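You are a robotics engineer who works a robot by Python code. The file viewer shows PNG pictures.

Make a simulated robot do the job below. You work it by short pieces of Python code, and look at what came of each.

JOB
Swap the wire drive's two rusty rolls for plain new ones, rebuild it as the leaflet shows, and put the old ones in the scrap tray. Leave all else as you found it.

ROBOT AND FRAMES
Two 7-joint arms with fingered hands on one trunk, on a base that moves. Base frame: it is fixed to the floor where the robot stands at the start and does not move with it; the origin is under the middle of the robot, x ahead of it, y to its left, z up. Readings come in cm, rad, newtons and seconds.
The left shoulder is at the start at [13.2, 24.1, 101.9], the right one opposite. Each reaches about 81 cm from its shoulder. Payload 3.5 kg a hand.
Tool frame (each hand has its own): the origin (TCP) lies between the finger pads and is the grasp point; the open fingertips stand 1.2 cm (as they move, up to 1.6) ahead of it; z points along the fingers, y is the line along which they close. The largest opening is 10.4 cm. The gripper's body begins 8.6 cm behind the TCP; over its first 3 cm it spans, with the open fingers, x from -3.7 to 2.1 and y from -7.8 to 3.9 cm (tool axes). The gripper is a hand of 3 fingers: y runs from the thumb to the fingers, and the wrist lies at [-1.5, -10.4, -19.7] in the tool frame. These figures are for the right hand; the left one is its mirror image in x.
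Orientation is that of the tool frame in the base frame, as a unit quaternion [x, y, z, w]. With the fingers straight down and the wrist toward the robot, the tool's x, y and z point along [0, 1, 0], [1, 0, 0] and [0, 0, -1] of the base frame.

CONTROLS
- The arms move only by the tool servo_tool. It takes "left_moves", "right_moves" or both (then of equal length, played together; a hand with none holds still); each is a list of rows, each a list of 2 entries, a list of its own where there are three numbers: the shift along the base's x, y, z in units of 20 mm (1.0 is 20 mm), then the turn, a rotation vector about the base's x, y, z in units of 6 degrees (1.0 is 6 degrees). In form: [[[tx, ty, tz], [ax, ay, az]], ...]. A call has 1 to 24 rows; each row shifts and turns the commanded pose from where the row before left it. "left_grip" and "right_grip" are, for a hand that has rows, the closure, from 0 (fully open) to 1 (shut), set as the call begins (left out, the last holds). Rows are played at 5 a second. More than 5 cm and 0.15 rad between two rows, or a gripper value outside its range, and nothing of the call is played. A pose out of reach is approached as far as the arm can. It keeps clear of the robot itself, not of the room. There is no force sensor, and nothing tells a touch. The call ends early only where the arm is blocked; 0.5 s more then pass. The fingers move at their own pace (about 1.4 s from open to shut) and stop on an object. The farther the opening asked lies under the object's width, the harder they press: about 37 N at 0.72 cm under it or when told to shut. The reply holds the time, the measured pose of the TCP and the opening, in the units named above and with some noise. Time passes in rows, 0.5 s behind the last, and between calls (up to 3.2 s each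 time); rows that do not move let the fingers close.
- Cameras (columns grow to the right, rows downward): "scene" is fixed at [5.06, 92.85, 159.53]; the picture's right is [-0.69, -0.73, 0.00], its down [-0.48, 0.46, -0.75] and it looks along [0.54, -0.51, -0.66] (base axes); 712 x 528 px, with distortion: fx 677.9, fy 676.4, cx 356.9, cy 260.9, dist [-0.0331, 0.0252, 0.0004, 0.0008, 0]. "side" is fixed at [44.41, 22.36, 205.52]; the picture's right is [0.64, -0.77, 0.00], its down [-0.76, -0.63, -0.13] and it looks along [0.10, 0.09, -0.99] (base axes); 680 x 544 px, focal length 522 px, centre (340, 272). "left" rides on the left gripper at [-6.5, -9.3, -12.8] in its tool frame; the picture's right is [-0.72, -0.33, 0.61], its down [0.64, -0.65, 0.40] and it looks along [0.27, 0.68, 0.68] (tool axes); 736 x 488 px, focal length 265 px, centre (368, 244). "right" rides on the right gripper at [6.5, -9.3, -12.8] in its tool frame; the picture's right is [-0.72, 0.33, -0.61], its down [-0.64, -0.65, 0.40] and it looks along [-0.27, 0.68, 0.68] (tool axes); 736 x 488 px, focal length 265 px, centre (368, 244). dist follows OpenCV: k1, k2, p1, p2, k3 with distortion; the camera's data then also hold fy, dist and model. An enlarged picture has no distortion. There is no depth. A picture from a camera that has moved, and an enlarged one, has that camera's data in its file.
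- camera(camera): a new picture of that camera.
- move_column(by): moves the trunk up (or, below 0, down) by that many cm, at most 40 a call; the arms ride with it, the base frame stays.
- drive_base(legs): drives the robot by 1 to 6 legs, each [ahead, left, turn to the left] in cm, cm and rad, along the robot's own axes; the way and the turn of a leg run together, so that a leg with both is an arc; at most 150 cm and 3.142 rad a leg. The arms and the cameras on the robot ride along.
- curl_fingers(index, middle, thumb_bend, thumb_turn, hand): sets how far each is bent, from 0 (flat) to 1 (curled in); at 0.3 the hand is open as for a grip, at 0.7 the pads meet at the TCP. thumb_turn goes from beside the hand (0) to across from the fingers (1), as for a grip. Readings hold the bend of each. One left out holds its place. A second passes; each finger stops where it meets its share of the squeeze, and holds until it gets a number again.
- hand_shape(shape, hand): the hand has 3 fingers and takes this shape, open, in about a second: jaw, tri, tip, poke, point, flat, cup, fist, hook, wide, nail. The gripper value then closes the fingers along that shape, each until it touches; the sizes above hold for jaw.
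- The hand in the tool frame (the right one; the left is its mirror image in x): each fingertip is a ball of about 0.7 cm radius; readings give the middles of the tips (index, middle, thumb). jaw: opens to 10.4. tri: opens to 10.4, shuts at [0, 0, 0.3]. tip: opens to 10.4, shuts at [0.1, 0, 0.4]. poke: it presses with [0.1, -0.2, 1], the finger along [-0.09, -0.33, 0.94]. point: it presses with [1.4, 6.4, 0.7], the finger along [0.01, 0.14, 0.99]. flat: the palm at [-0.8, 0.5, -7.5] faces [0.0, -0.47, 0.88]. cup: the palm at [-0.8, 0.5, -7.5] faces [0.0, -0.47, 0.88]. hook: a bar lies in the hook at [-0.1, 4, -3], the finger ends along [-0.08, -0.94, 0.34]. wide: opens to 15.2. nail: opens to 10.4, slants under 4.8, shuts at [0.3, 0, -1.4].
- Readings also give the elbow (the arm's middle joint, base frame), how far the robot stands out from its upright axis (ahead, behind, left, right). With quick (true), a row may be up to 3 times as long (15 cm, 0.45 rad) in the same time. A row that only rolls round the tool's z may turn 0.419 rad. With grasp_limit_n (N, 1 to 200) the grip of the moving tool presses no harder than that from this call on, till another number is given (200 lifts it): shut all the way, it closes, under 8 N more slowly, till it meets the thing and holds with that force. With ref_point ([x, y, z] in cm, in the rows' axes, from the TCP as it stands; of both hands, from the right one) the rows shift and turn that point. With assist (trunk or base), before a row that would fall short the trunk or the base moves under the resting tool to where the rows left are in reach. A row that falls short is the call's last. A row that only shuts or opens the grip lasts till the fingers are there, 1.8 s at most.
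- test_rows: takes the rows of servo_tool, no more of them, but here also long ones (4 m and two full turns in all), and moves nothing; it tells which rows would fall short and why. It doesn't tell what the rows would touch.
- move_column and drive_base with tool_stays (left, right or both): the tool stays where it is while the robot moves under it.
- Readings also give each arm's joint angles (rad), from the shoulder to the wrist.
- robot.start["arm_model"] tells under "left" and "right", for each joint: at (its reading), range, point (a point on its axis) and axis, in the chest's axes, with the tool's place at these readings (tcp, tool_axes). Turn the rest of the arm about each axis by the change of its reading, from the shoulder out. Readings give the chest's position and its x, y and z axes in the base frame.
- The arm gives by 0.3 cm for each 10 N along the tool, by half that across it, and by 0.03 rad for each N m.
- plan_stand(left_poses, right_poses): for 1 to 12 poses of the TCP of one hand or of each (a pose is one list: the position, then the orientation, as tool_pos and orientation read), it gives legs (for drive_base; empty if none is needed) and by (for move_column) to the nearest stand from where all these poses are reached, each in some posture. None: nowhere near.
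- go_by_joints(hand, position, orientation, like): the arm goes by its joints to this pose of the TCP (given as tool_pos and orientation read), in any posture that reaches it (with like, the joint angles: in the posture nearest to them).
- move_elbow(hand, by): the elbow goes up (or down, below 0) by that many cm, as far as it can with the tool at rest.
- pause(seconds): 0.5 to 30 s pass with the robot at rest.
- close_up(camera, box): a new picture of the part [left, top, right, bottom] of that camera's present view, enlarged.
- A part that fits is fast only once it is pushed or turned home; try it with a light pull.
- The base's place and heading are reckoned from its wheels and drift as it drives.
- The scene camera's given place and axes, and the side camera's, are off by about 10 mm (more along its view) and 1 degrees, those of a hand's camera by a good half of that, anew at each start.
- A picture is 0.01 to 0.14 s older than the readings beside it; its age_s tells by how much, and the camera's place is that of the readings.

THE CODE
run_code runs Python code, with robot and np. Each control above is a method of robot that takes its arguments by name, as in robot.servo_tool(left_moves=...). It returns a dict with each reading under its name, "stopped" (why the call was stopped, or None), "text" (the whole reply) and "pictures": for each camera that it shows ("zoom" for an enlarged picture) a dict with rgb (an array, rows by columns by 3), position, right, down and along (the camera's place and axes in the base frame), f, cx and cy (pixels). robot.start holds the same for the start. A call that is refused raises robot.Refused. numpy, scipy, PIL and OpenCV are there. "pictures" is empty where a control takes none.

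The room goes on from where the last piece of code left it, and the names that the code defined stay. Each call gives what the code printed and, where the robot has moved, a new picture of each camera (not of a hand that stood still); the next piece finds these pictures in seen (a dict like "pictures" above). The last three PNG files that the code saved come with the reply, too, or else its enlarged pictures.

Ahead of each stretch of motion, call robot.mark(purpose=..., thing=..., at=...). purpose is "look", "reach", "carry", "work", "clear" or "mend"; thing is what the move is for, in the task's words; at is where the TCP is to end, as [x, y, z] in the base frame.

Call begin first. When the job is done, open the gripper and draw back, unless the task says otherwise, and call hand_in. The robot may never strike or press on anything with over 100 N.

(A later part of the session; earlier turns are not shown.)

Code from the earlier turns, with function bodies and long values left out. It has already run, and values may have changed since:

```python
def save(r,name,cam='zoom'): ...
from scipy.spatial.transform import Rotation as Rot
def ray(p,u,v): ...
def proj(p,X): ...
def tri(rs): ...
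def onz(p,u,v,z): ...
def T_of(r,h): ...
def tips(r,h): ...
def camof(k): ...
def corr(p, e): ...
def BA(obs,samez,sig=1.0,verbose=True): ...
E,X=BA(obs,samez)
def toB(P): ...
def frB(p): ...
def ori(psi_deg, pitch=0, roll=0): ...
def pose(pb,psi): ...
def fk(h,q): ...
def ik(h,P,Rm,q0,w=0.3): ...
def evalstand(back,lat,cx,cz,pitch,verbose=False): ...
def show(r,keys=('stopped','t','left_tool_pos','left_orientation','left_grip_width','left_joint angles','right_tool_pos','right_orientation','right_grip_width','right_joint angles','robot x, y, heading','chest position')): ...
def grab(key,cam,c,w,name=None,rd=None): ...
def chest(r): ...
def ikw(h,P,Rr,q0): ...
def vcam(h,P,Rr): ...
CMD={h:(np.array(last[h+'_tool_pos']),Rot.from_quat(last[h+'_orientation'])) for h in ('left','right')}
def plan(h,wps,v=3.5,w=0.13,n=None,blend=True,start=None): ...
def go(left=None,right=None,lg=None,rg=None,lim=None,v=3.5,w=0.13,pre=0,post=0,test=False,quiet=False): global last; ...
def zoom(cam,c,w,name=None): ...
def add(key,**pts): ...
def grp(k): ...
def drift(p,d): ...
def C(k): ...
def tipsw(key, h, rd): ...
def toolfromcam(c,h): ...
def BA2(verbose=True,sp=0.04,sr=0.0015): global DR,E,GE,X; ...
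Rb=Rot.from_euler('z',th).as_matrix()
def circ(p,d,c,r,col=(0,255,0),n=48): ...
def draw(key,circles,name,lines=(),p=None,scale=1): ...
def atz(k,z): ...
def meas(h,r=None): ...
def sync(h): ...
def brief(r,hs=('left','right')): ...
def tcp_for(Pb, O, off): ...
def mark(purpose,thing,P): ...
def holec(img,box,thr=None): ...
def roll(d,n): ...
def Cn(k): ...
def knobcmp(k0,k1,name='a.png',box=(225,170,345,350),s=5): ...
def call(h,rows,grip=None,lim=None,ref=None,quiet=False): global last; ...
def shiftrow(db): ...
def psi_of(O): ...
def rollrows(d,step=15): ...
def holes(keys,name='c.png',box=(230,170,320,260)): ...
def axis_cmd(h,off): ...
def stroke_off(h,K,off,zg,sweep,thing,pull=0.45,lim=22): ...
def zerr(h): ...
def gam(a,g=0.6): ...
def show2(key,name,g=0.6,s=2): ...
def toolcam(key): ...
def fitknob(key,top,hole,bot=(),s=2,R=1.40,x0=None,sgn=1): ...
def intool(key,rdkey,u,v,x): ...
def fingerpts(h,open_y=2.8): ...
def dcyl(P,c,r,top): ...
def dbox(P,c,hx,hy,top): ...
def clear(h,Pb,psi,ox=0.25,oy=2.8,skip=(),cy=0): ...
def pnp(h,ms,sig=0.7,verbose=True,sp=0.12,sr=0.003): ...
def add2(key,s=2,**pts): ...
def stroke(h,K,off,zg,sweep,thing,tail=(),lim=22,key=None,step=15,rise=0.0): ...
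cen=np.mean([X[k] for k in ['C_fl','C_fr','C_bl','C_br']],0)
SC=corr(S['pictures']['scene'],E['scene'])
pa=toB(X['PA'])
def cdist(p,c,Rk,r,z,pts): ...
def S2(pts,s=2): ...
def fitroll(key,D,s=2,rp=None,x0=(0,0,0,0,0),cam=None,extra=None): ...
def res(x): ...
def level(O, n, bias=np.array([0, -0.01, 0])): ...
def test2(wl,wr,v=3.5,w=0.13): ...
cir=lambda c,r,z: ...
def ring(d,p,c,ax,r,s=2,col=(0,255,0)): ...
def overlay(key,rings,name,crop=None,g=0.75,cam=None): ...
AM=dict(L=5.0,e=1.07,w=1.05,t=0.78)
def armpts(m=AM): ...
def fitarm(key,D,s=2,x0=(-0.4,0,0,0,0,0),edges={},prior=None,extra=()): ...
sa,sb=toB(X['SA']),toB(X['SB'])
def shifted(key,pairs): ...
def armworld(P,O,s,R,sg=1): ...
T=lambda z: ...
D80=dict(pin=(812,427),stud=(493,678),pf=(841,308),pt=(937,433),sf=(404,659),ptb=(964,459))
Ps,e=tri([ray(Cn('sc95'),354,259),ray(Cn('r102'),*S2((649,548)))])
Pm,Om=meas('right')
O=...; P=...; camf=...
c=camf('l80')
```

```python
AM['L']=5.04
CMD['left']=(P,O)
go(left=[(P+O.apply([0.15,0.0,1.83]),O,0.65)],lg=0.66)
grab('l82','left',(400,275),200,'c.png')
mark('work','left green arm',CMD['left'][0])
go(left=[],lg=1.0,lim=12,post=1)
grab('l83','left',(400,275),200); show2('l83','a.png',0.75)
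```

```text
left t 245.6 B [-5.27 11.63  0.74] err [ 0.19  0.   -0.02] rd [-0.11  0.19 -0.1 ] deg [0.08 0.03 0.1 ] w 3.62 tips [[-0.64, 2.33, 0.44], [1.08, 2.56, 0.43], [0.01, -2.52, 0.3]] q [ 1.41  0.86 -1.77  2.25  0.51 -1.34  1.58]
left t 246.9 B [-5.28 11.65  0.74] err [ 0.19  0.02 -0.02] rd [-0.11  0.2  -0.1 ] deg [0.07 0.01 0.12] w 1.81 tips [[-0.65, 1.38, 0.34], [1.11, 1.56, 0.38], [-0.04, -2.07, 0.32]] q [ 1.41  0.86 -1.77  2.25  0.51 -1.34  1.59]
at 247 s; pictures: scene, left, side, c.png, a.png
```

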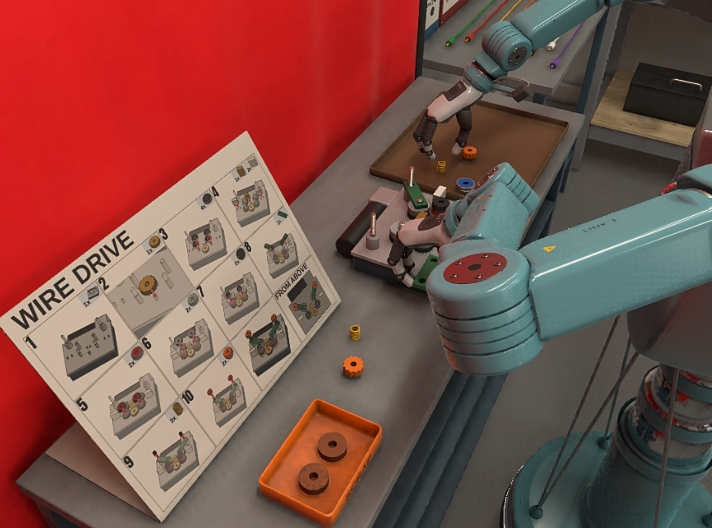

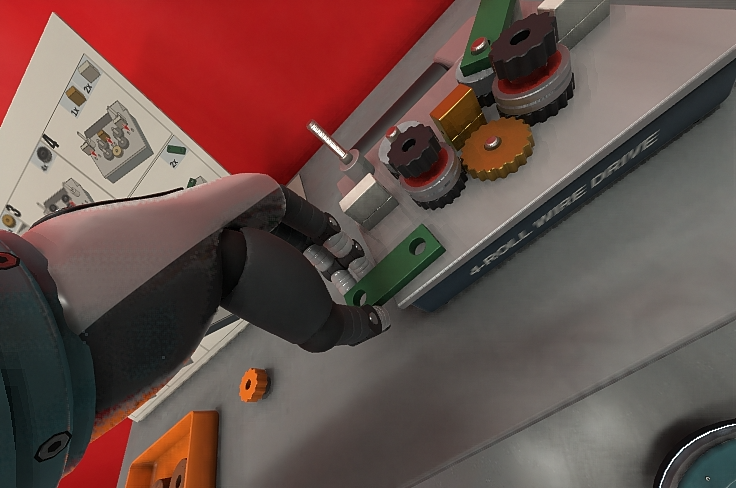

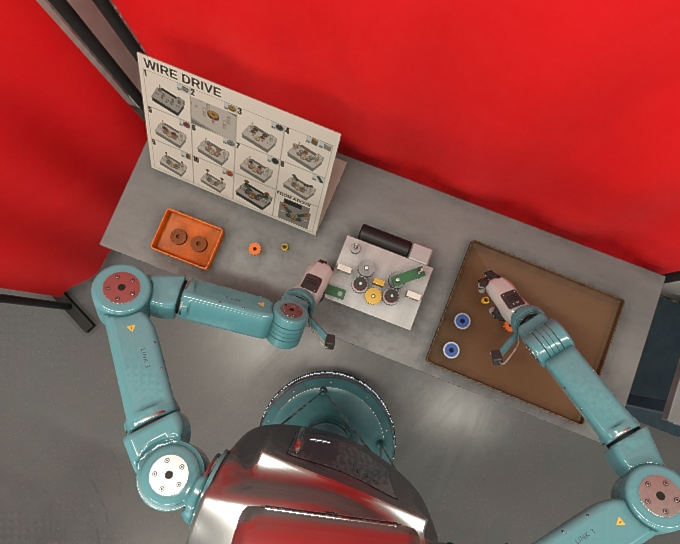

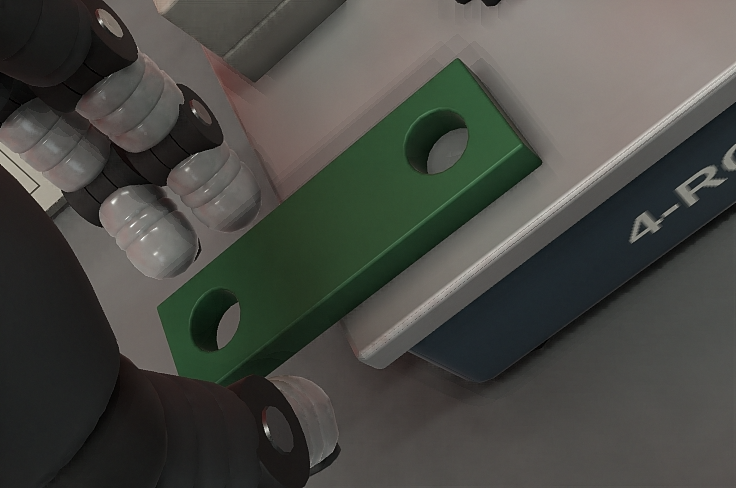

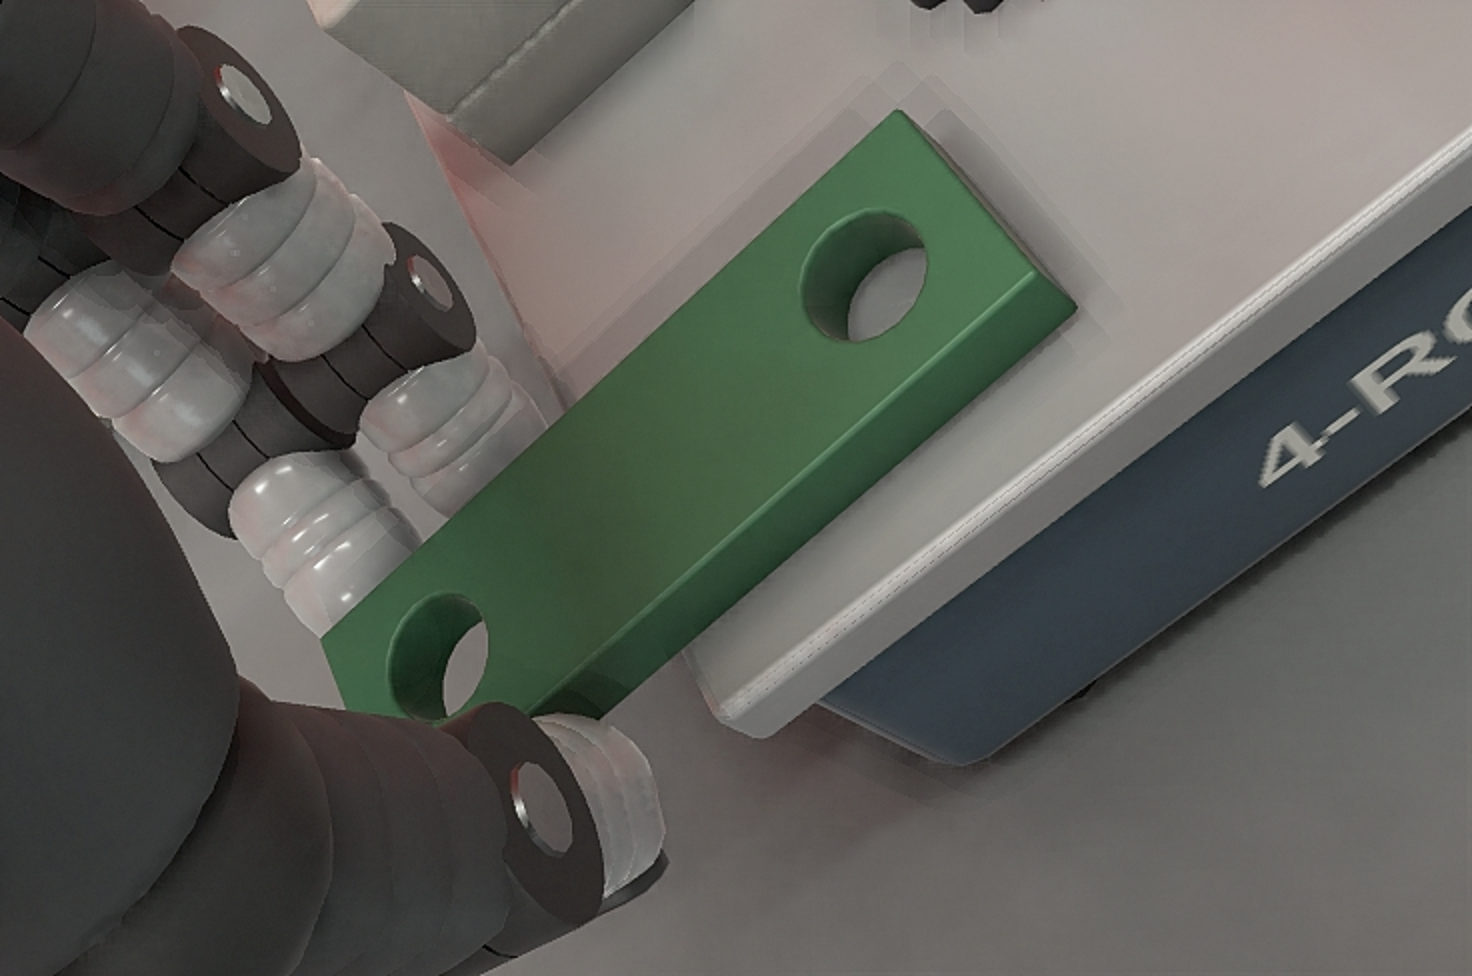

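```python
OA2=ori(-41.0-2.0)   # the arm lies about 2 degrees turned in the pinch, as on the right
D83l=dict(pin=(865,276),stud=(438,657),pf=(899,110),pt=(1033,268),sf=(320,636),ptb=(1077,309))
s83,R83=fitarm('l83',D83l,edges={('pt','st'):[(800,474),(560,686)],('ptb','stb'):[(850,505),(620,702)]})
OA2=ori(-41.0-np.degrees(R83.as_rotvec()[2])*-1); print(psi_of(OA2), psi_of(ori(-41)*R83.inv()))
OA2=ori(psi_of(ori(-41)*R83.inv()))
hov=tcp_for([sa[0],sa[1],7.35],OA2,[0.44,-0.12,0.76])
mark('carry','left green arm',tcp_for([sa[0],sa[1],2.3],OA2,[0.44,-0.12,0.76]))
PL,OL=CMD['left']
wl=[(PL+np.array([0,0,1.0]),OL,0.5),(PL+np.array([0,0,4.6]),OL,1.5),(frB([-3.8,11,7.4]),ori(-8),2.2),(frB([0.5,9.4,8.8]),ori(-25),2.3),(hov+np.array([0,0,0.6]),OA2,2.0),(hov,OA2,0.6)]
go(left=wl,pre=1)
grab('l84','left',(401,275),200); show2('l84','a.png',0.75); grab('l85','left',(476,250),300); show2('l85','b.png',0.75); grab('sc96','scene',tuple(proj(SC,frB([3,5.5,6]))),100,'c.png')
```

```text
l83 stud hole [ 0.41 -0.25 -0.03] pin hole [-4.63 -0.08 -0.15] rot deg [-0.3 -1.4 -2. ] rms 0.79 sd [0.01 0.02 0.03] [0.5 0.4 0.3]
-42.97997992270764 -42.976435014050935
left t 249.9 B [4.78 7.01 8.13] err [0.07 0.04 0.02] rd [ 0.03  0.12 -0.15] deg [-0.18 -0.    0.13] w 1.8 tips [[-0.53, 1.26, 0.4], [1.16, 1.37, 0.3], [-0.01, -1.84, 0.35]] q [ 1.64  0.75 -1.7   1.76  1.29 -0.81  0.37]
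at 250 s; pictures: scene, left, side, a.png, b.png, c.png
```

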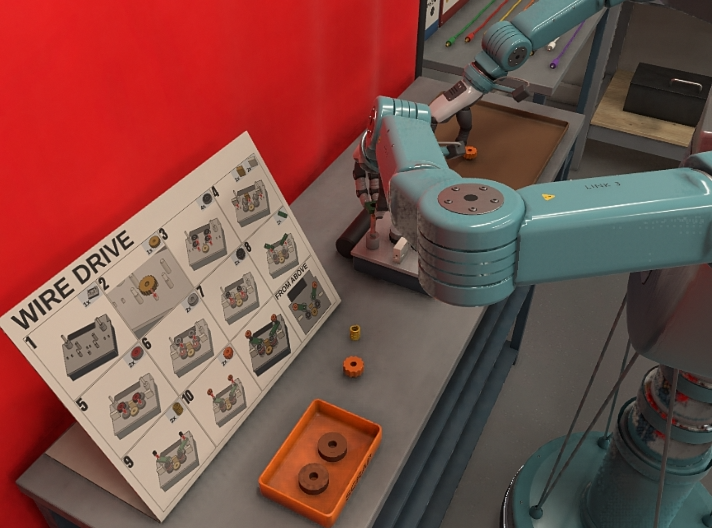

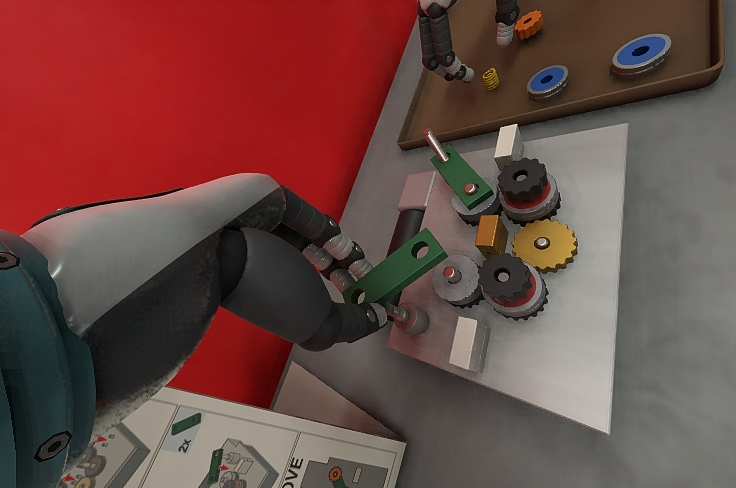

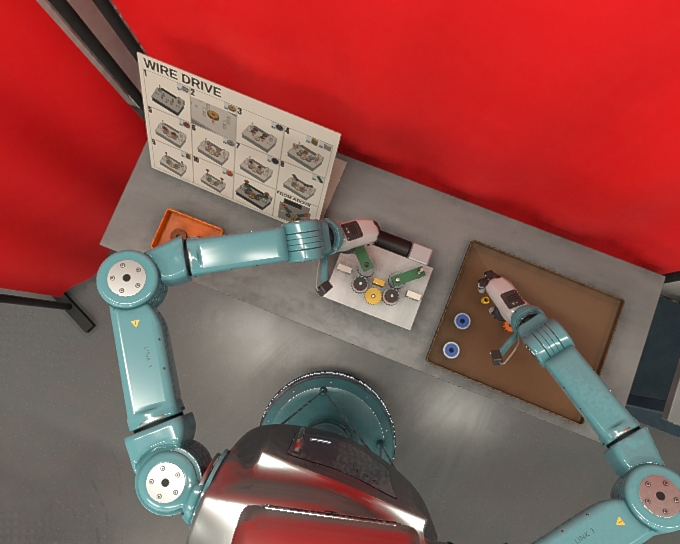

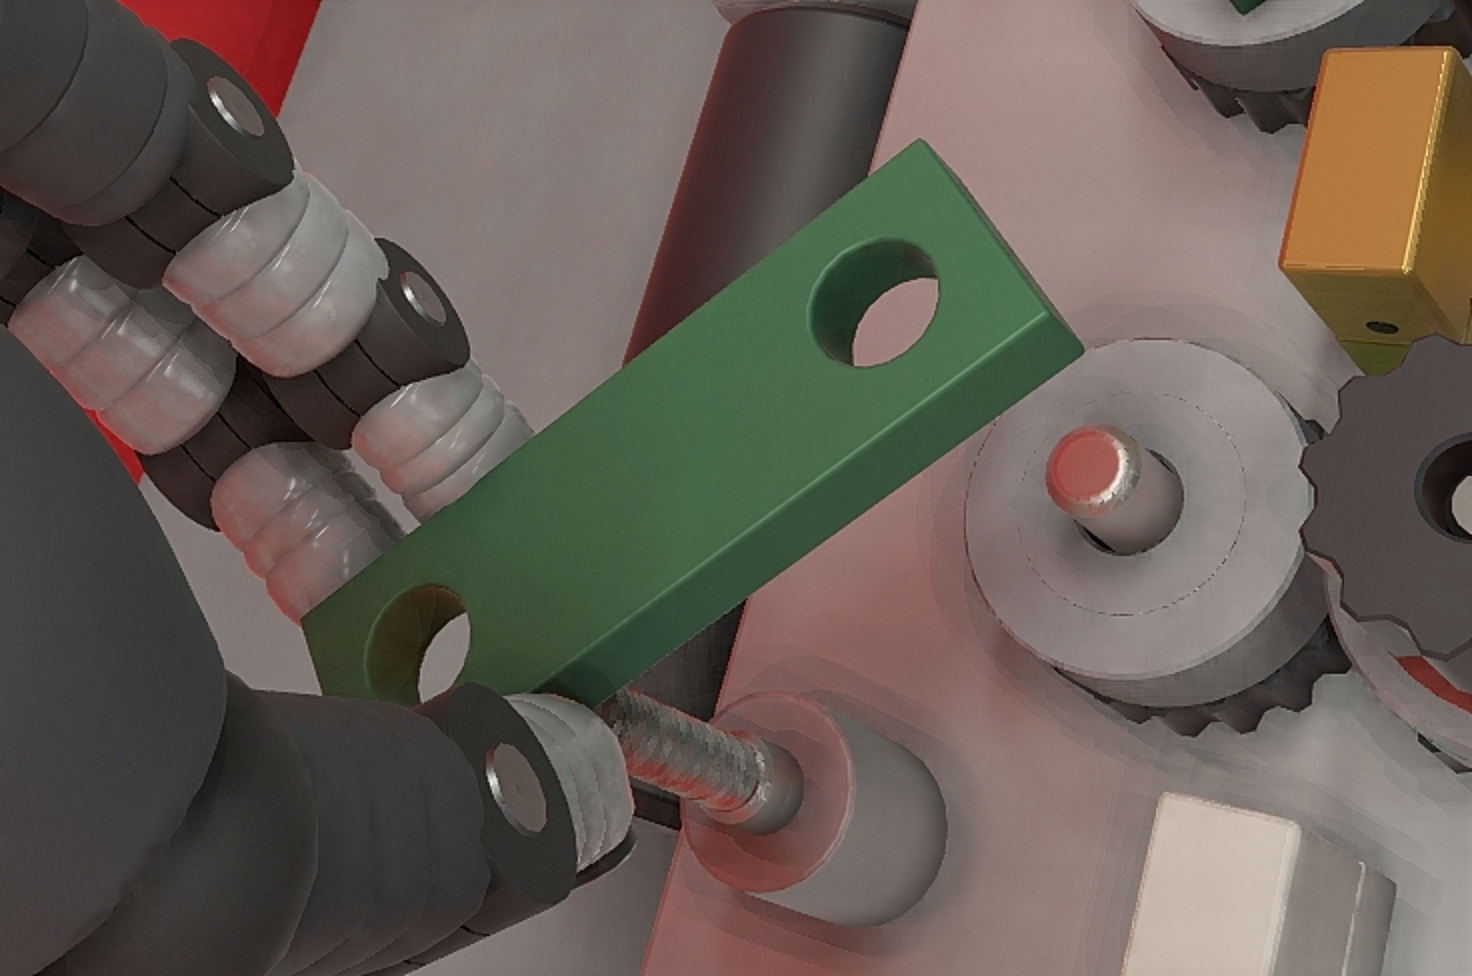

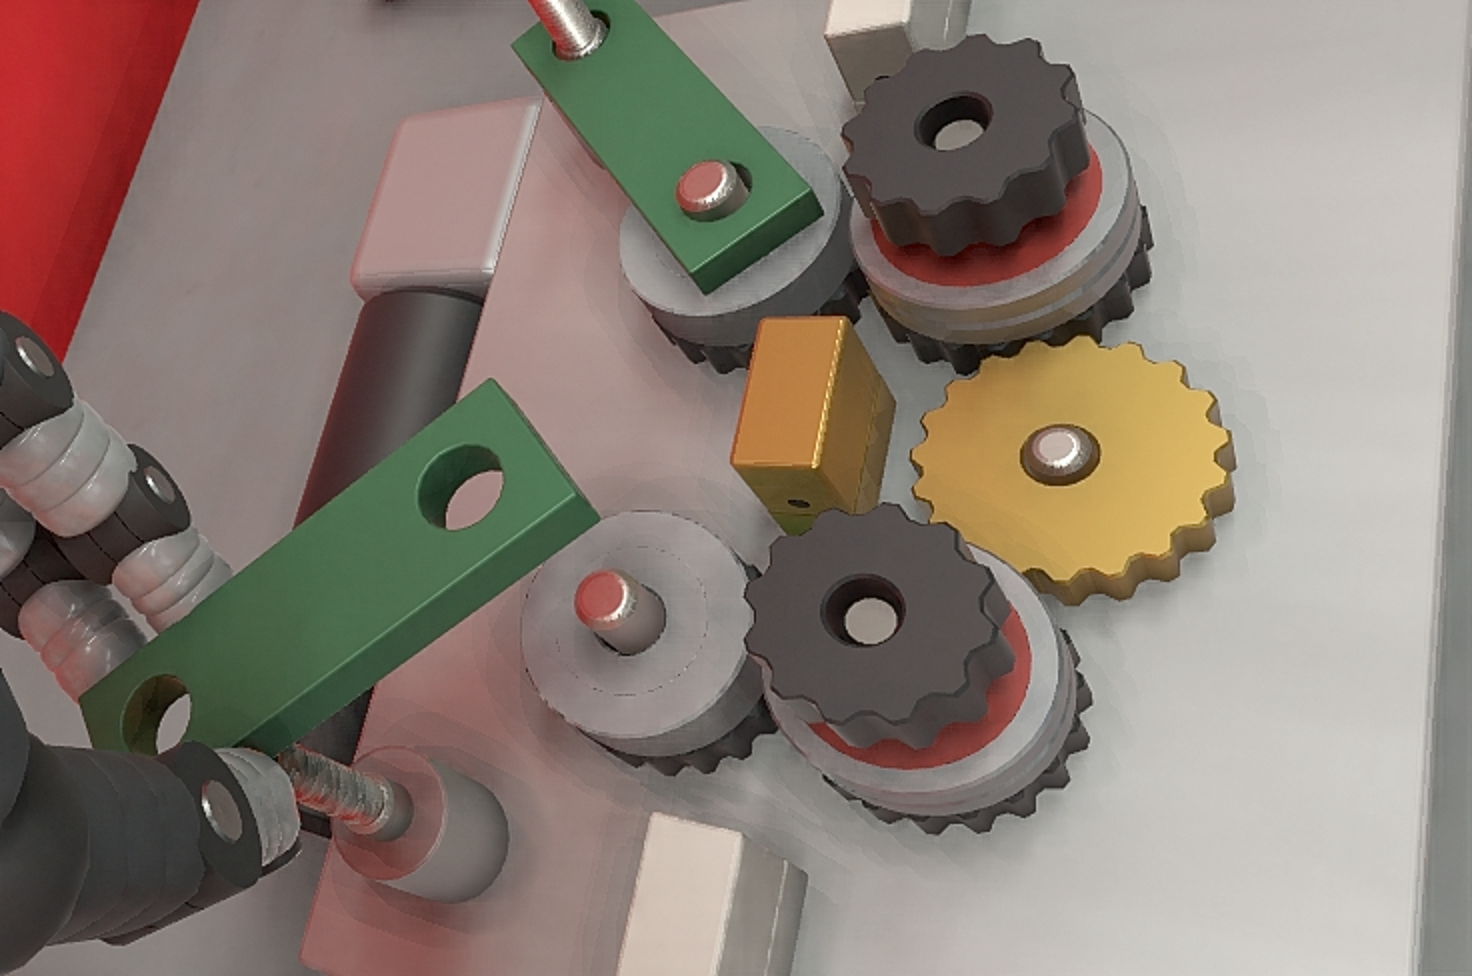

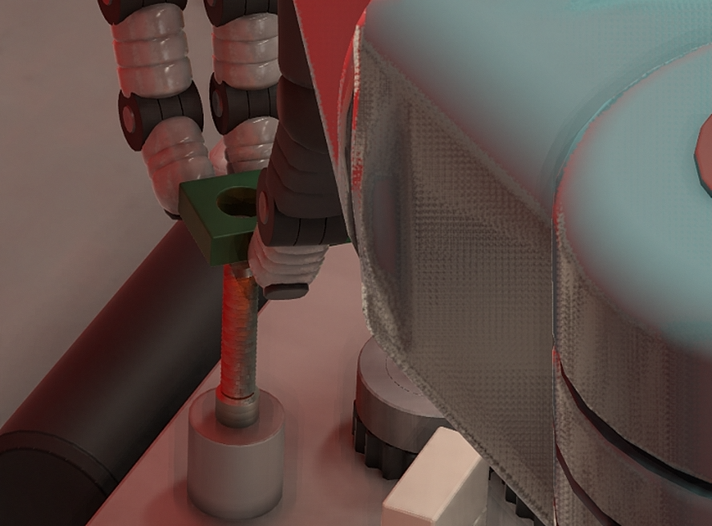

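```python
P,O,camf=pnp('left',[('l85','BA',(864,609),2),('l85','G',(1057,445),2),('l85','PB',(701,184),2),('l85','BB',(954,120),2),('l84','PA',(1085,465),2)],sig=0.8)
grab('sc97','scene',tuple(proj(SC,frB([4.9,7.4,6.5]))),60); show2('sc97','a.png',0.6)
D84l=dict(pin=(874,302),stud=(417,648),pf=(921,139),pt=(1047,310),sf=(301,620),ptb=(1084,352))
edl={('pt','st'):[(800,491),(560,673)],('ptb','stb'):[(850,523),(620,691)],('pf','sf'):[(750,271),(500,464)]}
s84,R84=fitarm('l84',D84l,edges=edl)
AL=lambda sg: None
def armworld(P,O,s,R,sg=1):
    for nm,q in (('stud hole bottom',(0,0,.78)),('pin hole bottom',(AM['L']*sg,0,.78))): print(nm,toB(P+O.apply(s+R.apply(q))).round(2))
    print('normal',((O*R).apply([0,0,1])@Rb).round(3))
armworld(P,O,s84,R84,-1)
print('stud base',toB(onz(camf('l84'),*S2((766,791)),cen[2]+2.3)).round(2))
```

```text
pnp [4.75 7.02 8.1 ] shift [-0.03  0.01 -0.03] [-0.07 -0.01 -0.1 ] sd [0.03 0.02 0.05] res [-0.3  0.3 -0.1  0.8  0.5 -1.4 -0.8  0.1  0.6 -0. ] vs cmd [ 0.04  0.04 -0.01] [-0.25 -0.01  0.03]
l84 stud hole [ 0.44 -0.17 -0.14] pin hole [-4.59 -0.28  0.  ] rot deg [-0.   1.6  1.2] rms 0.63 sd [0.01 0.02 0.03] [0.5 0.4 0.2]
stud hole bottom [4.94 7.47 7.45]
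pin hole bottom [1.43 3.86 7.33]
normal [ 0.02   0.016 -1.   ]
stud base [4.9  7.41 2.3 ]
at 250 s; pictures: a.png
```

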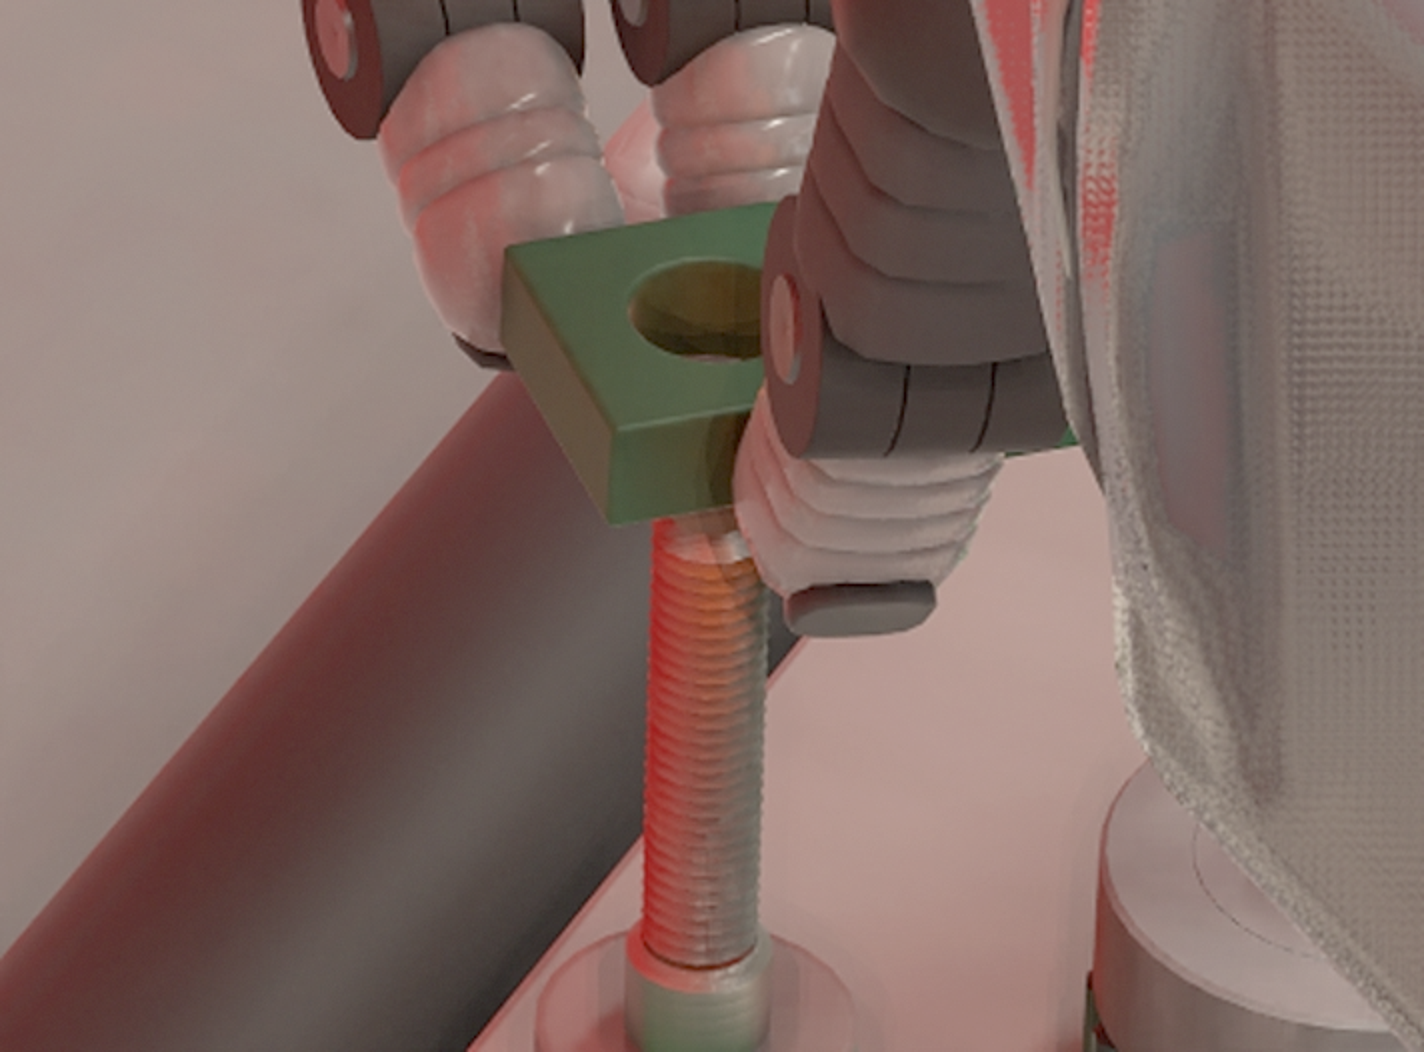

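```python
cs=Cn('sc97'); print(proj(cs,X['SA'])*2, proj(cs,atz('SA',3.05))*2)
ex=[(cs,(P,O),'stud',S2((714,308)),0.5),(cs,(P,O),'sf',S2((506,246)),0.5),(cs,(P,O),'st',S2((613,429)),0.5),(cs,(P,O),'stb',S2((611,525)),0.5)]
s84,R84=fitarm('l84',D84l,edges=edl,extra=ex); armworld(P,O,s84,R84,-1); print(sa.round(2),pa.round(2))
```

```text
[711.76610547 507.03249869] [699.73387277 932.31795043]
l84 stud hole [ 0.43 -0.2  -0.2 ] pin hole [-4.61 -0.33 -0.07] rot deg [0.6 1.5 1.4] rms 0.71 sd [0.   0.01 0.01] [0.4 0.3 0.2]
stud hole bottom [4.9  7.49 7.51]
pin hole bottom [1.38 3.88 7.4 ]
normal [ 0.011  0.022 -1.   ]
[4.92 7.38 6.63] [1.64 3.61 3.38]
at 250 s; pictures: none, as the robot has not moved
```

```python
rv=R84.as_rotvec(); rv[0]*=0.5; R84=Rot.from_rotvec(rv)
CMD['left']=(P,O); Ot=ori(-41.0)*R84.inv(); sbot=s84+np.array([0.005,0.01,0.02])+R84.apply([0,0,.78])
T=lambda z: tcp_for([4.91,7.39,z],Ot,sbot)
go(left=[(T(7.0),Ot,0.25),(T(5.9),Ot,0.3),(T(3.8),Ot,0.55)],w=0.03)
grab('l86','left',(401,275),200); show2('l86','a.png',0.75); grab('l87','left',(456,230),300); show2('l87','b.png',0.75); grab('sc98','scene',tuple(proj(SC,frB([4.9,7.4,4.5]))),60); show2('sc98','c.png',0.6)
```

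```text
left t 252.2 B [4.83 7.01 4.33] err [ 0.05  0.08 -0.08] rd [-0.03 -0.05 -0.12] deg [ 0.19 -0.16 -0.16] w 1.72 tips [[-0.6, 1.42, 0.36], [1.17, 1.51, 0.22], [-0.12, -1.87, 0.29]] q [ 1.58  0.73 -1.74  1.73  1.19 -0.74  0.48]
at 252 s; pictures: scene, left, side, a.png, b.png, c.png
```

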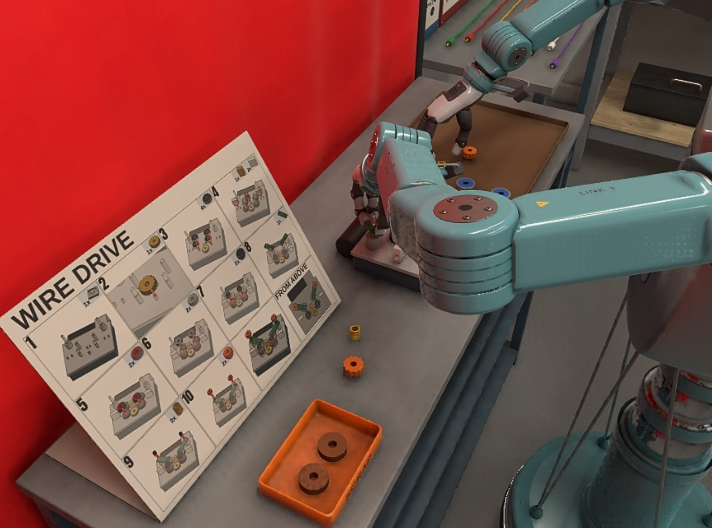

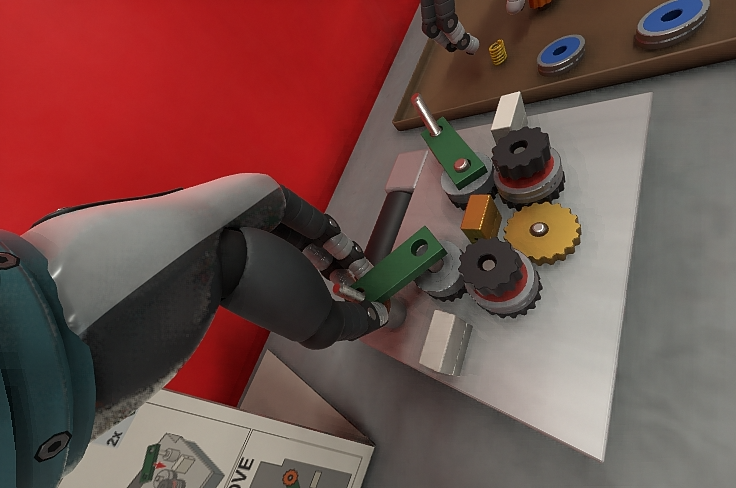

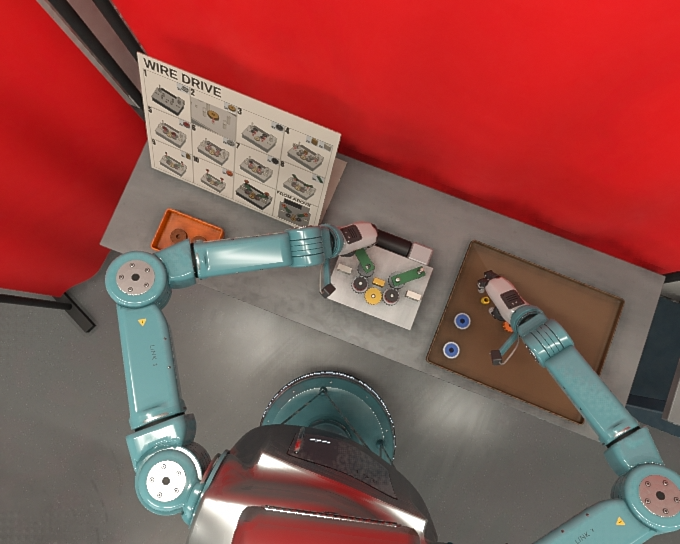

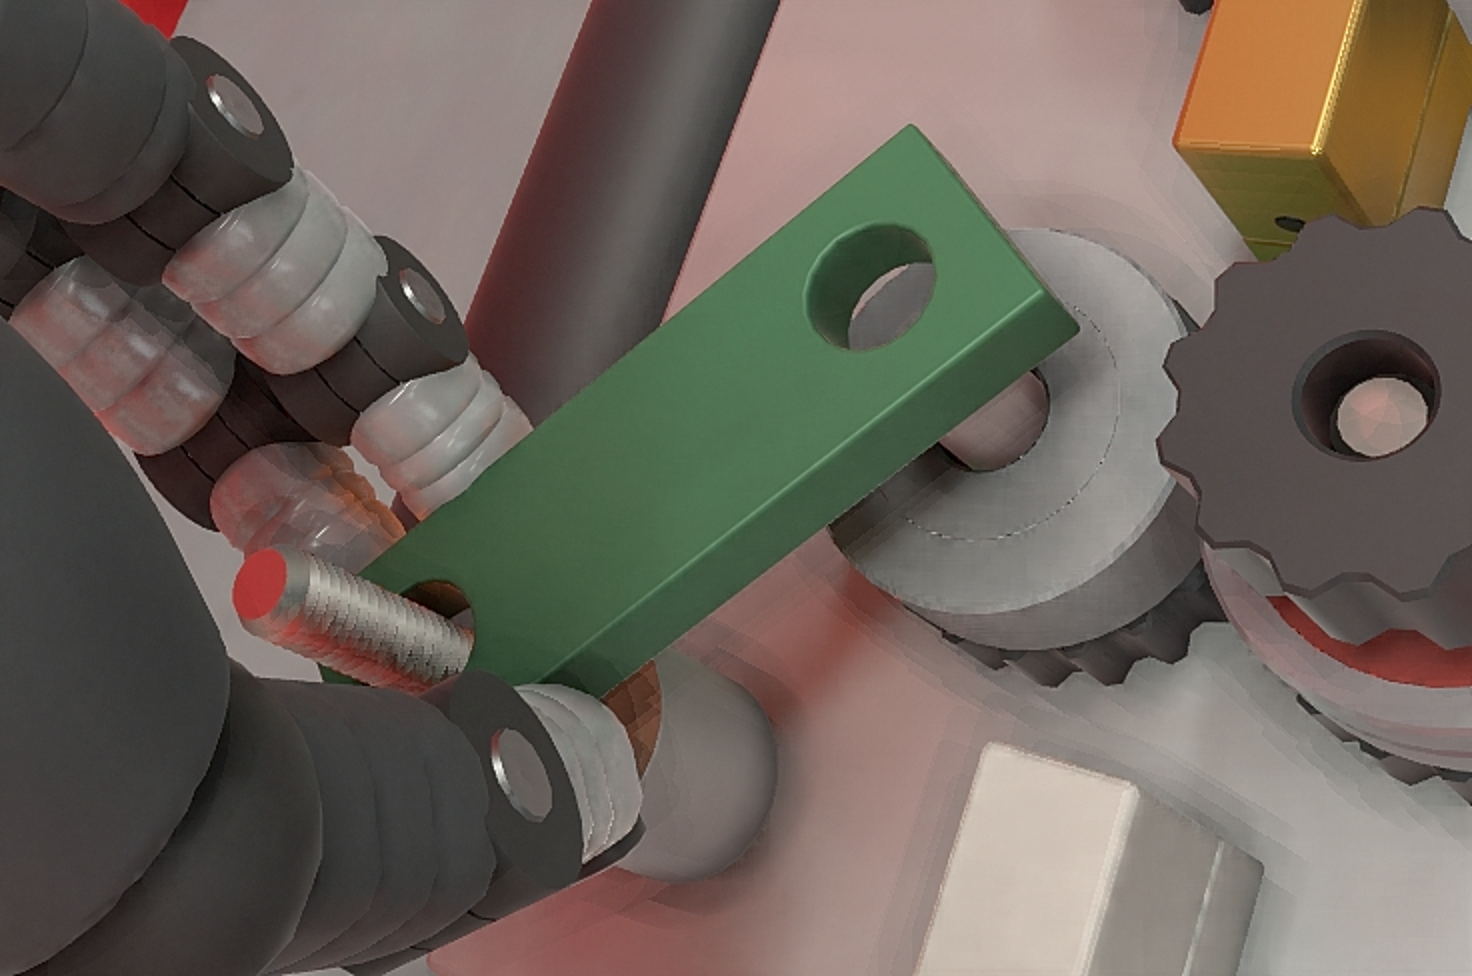

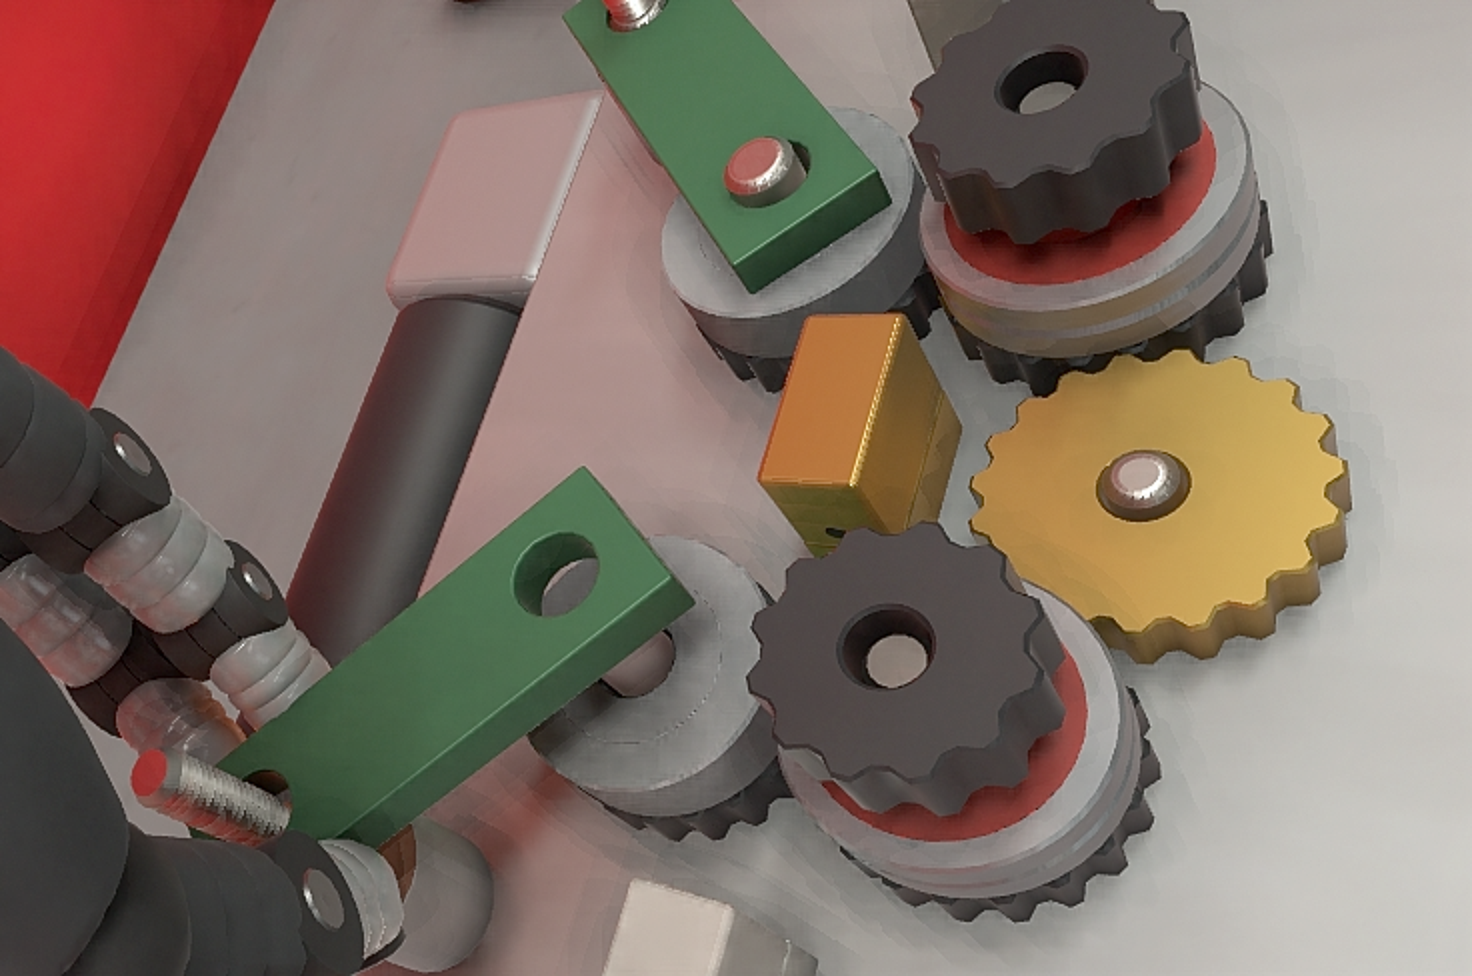

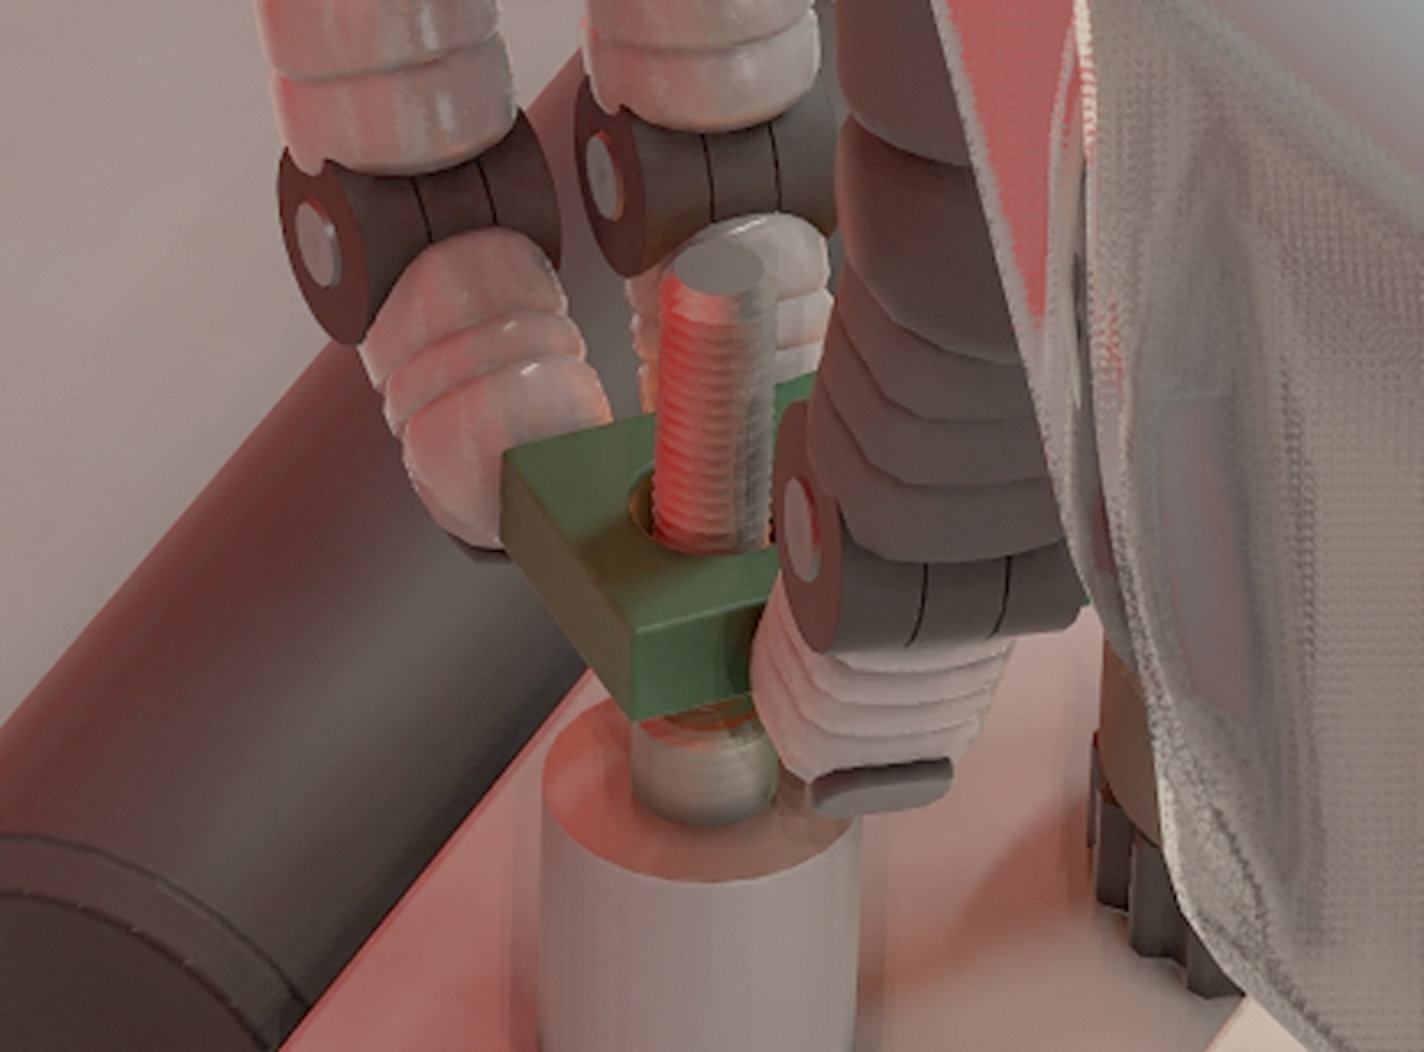

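```python
P,O,camf=pnp('left',[('l87','BA',(887,645),2),('l87','G',(1136,473),2),('l87','PB',(752,159),2),('l87','BB',(1042,79),2),('l86','SA',(259,585),2)],sig=0.8)
cs=shifted('sc98',[('SA',S2((718,266)))])
D86=dict(pin=(870,287),pf=(912,124),pt=(1042,288),ptb=(1080,329))
edl={('pt','st'):[(800,479),(560,669)],('ptb','stb'):[(850,507),(620,682)],('pf','sf'):[(750,256),(500,457)]}
ex=[(cs,(P,O),'sf',S2((504,452)),0.5),(cs,(P,O),'st',S2((635,630)),0.5),(cs,(P,O),'stb',S2((634,722)),0.5)]
s86,R86=fitarm('l86',D86,edges=edl,extra=ex); armworld(P,O,s86,R86,-1); print(sa.round(2),pa.round(2))
print('roll hole',toB(onz(camf('l86'),*S2((988,412)),cen[2]+2.3)).round(2))
```

```text
pnp [4.82 6.88 4.41] shift [-0.01 -0.13  0.08] [ 0.05  0.13 -0.11] sd [0.02 0.01 0.02] res [-0.1  0.8  1.4  0.7  0.1  0.2 -1.4 -0.7  0.1 -0.8] vs cmd [ 0.04 -0.05 -0.  ] [ 0.25 -0.03 -0.27]
2D shift [-0.6 -1.4]
l86 stud hole [ 0.4  -0.21 -0.21] pin hole [-4.64 -0.13 -0.  ] rot deg [-0.3  2.3 -1. ] rms 0.59 sd [0.01 0.02 0.02] [0.4 0.4 0.3]
stud hole bottom [4.92 7.33 3.83]
pin hole bottom [1.76 3.41 3.74]
normal [ 0.017  0.009 -1.   ]
[4.92 7.38 6.63] [1.64 3.61 3.38]
roll hole [1.63 3.62 2.3 ]
at 252 s; pictures: none, as the robot has not moved
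```

```python
CMD['left']=(P,O); Ot=ori(-41.0)*R86.inv(); sbot=s86+R86.apply([0,0,.78])
T=lambda z: tcp_for([4.915,7.385,z],Ot,sbot)
go(left=[(T(3.65),Ot,0.12),(T(2.9),Ot,0.25)],w=0.025)
grab('l88','left',(401,275),200); show2('l88','a.png',0.75)
```

```text
left t 253.6 B [4.87 6.98 3.58] err [0.06 0.04 0.1 ] rd [-0.08  0.13 -0.  ] deg [-0.02 -0.28  0.38] w 1.71 tips [[-0.65, 1.2, 0.38], [1.17, 1.37, 0.32], [0.01, -1.56, 0.2]] q [ 1.56  0.73 -1.74  1.7   1.25 -0.71  0.39]
at 254 s; pictures: scene, left, side, a.png
```

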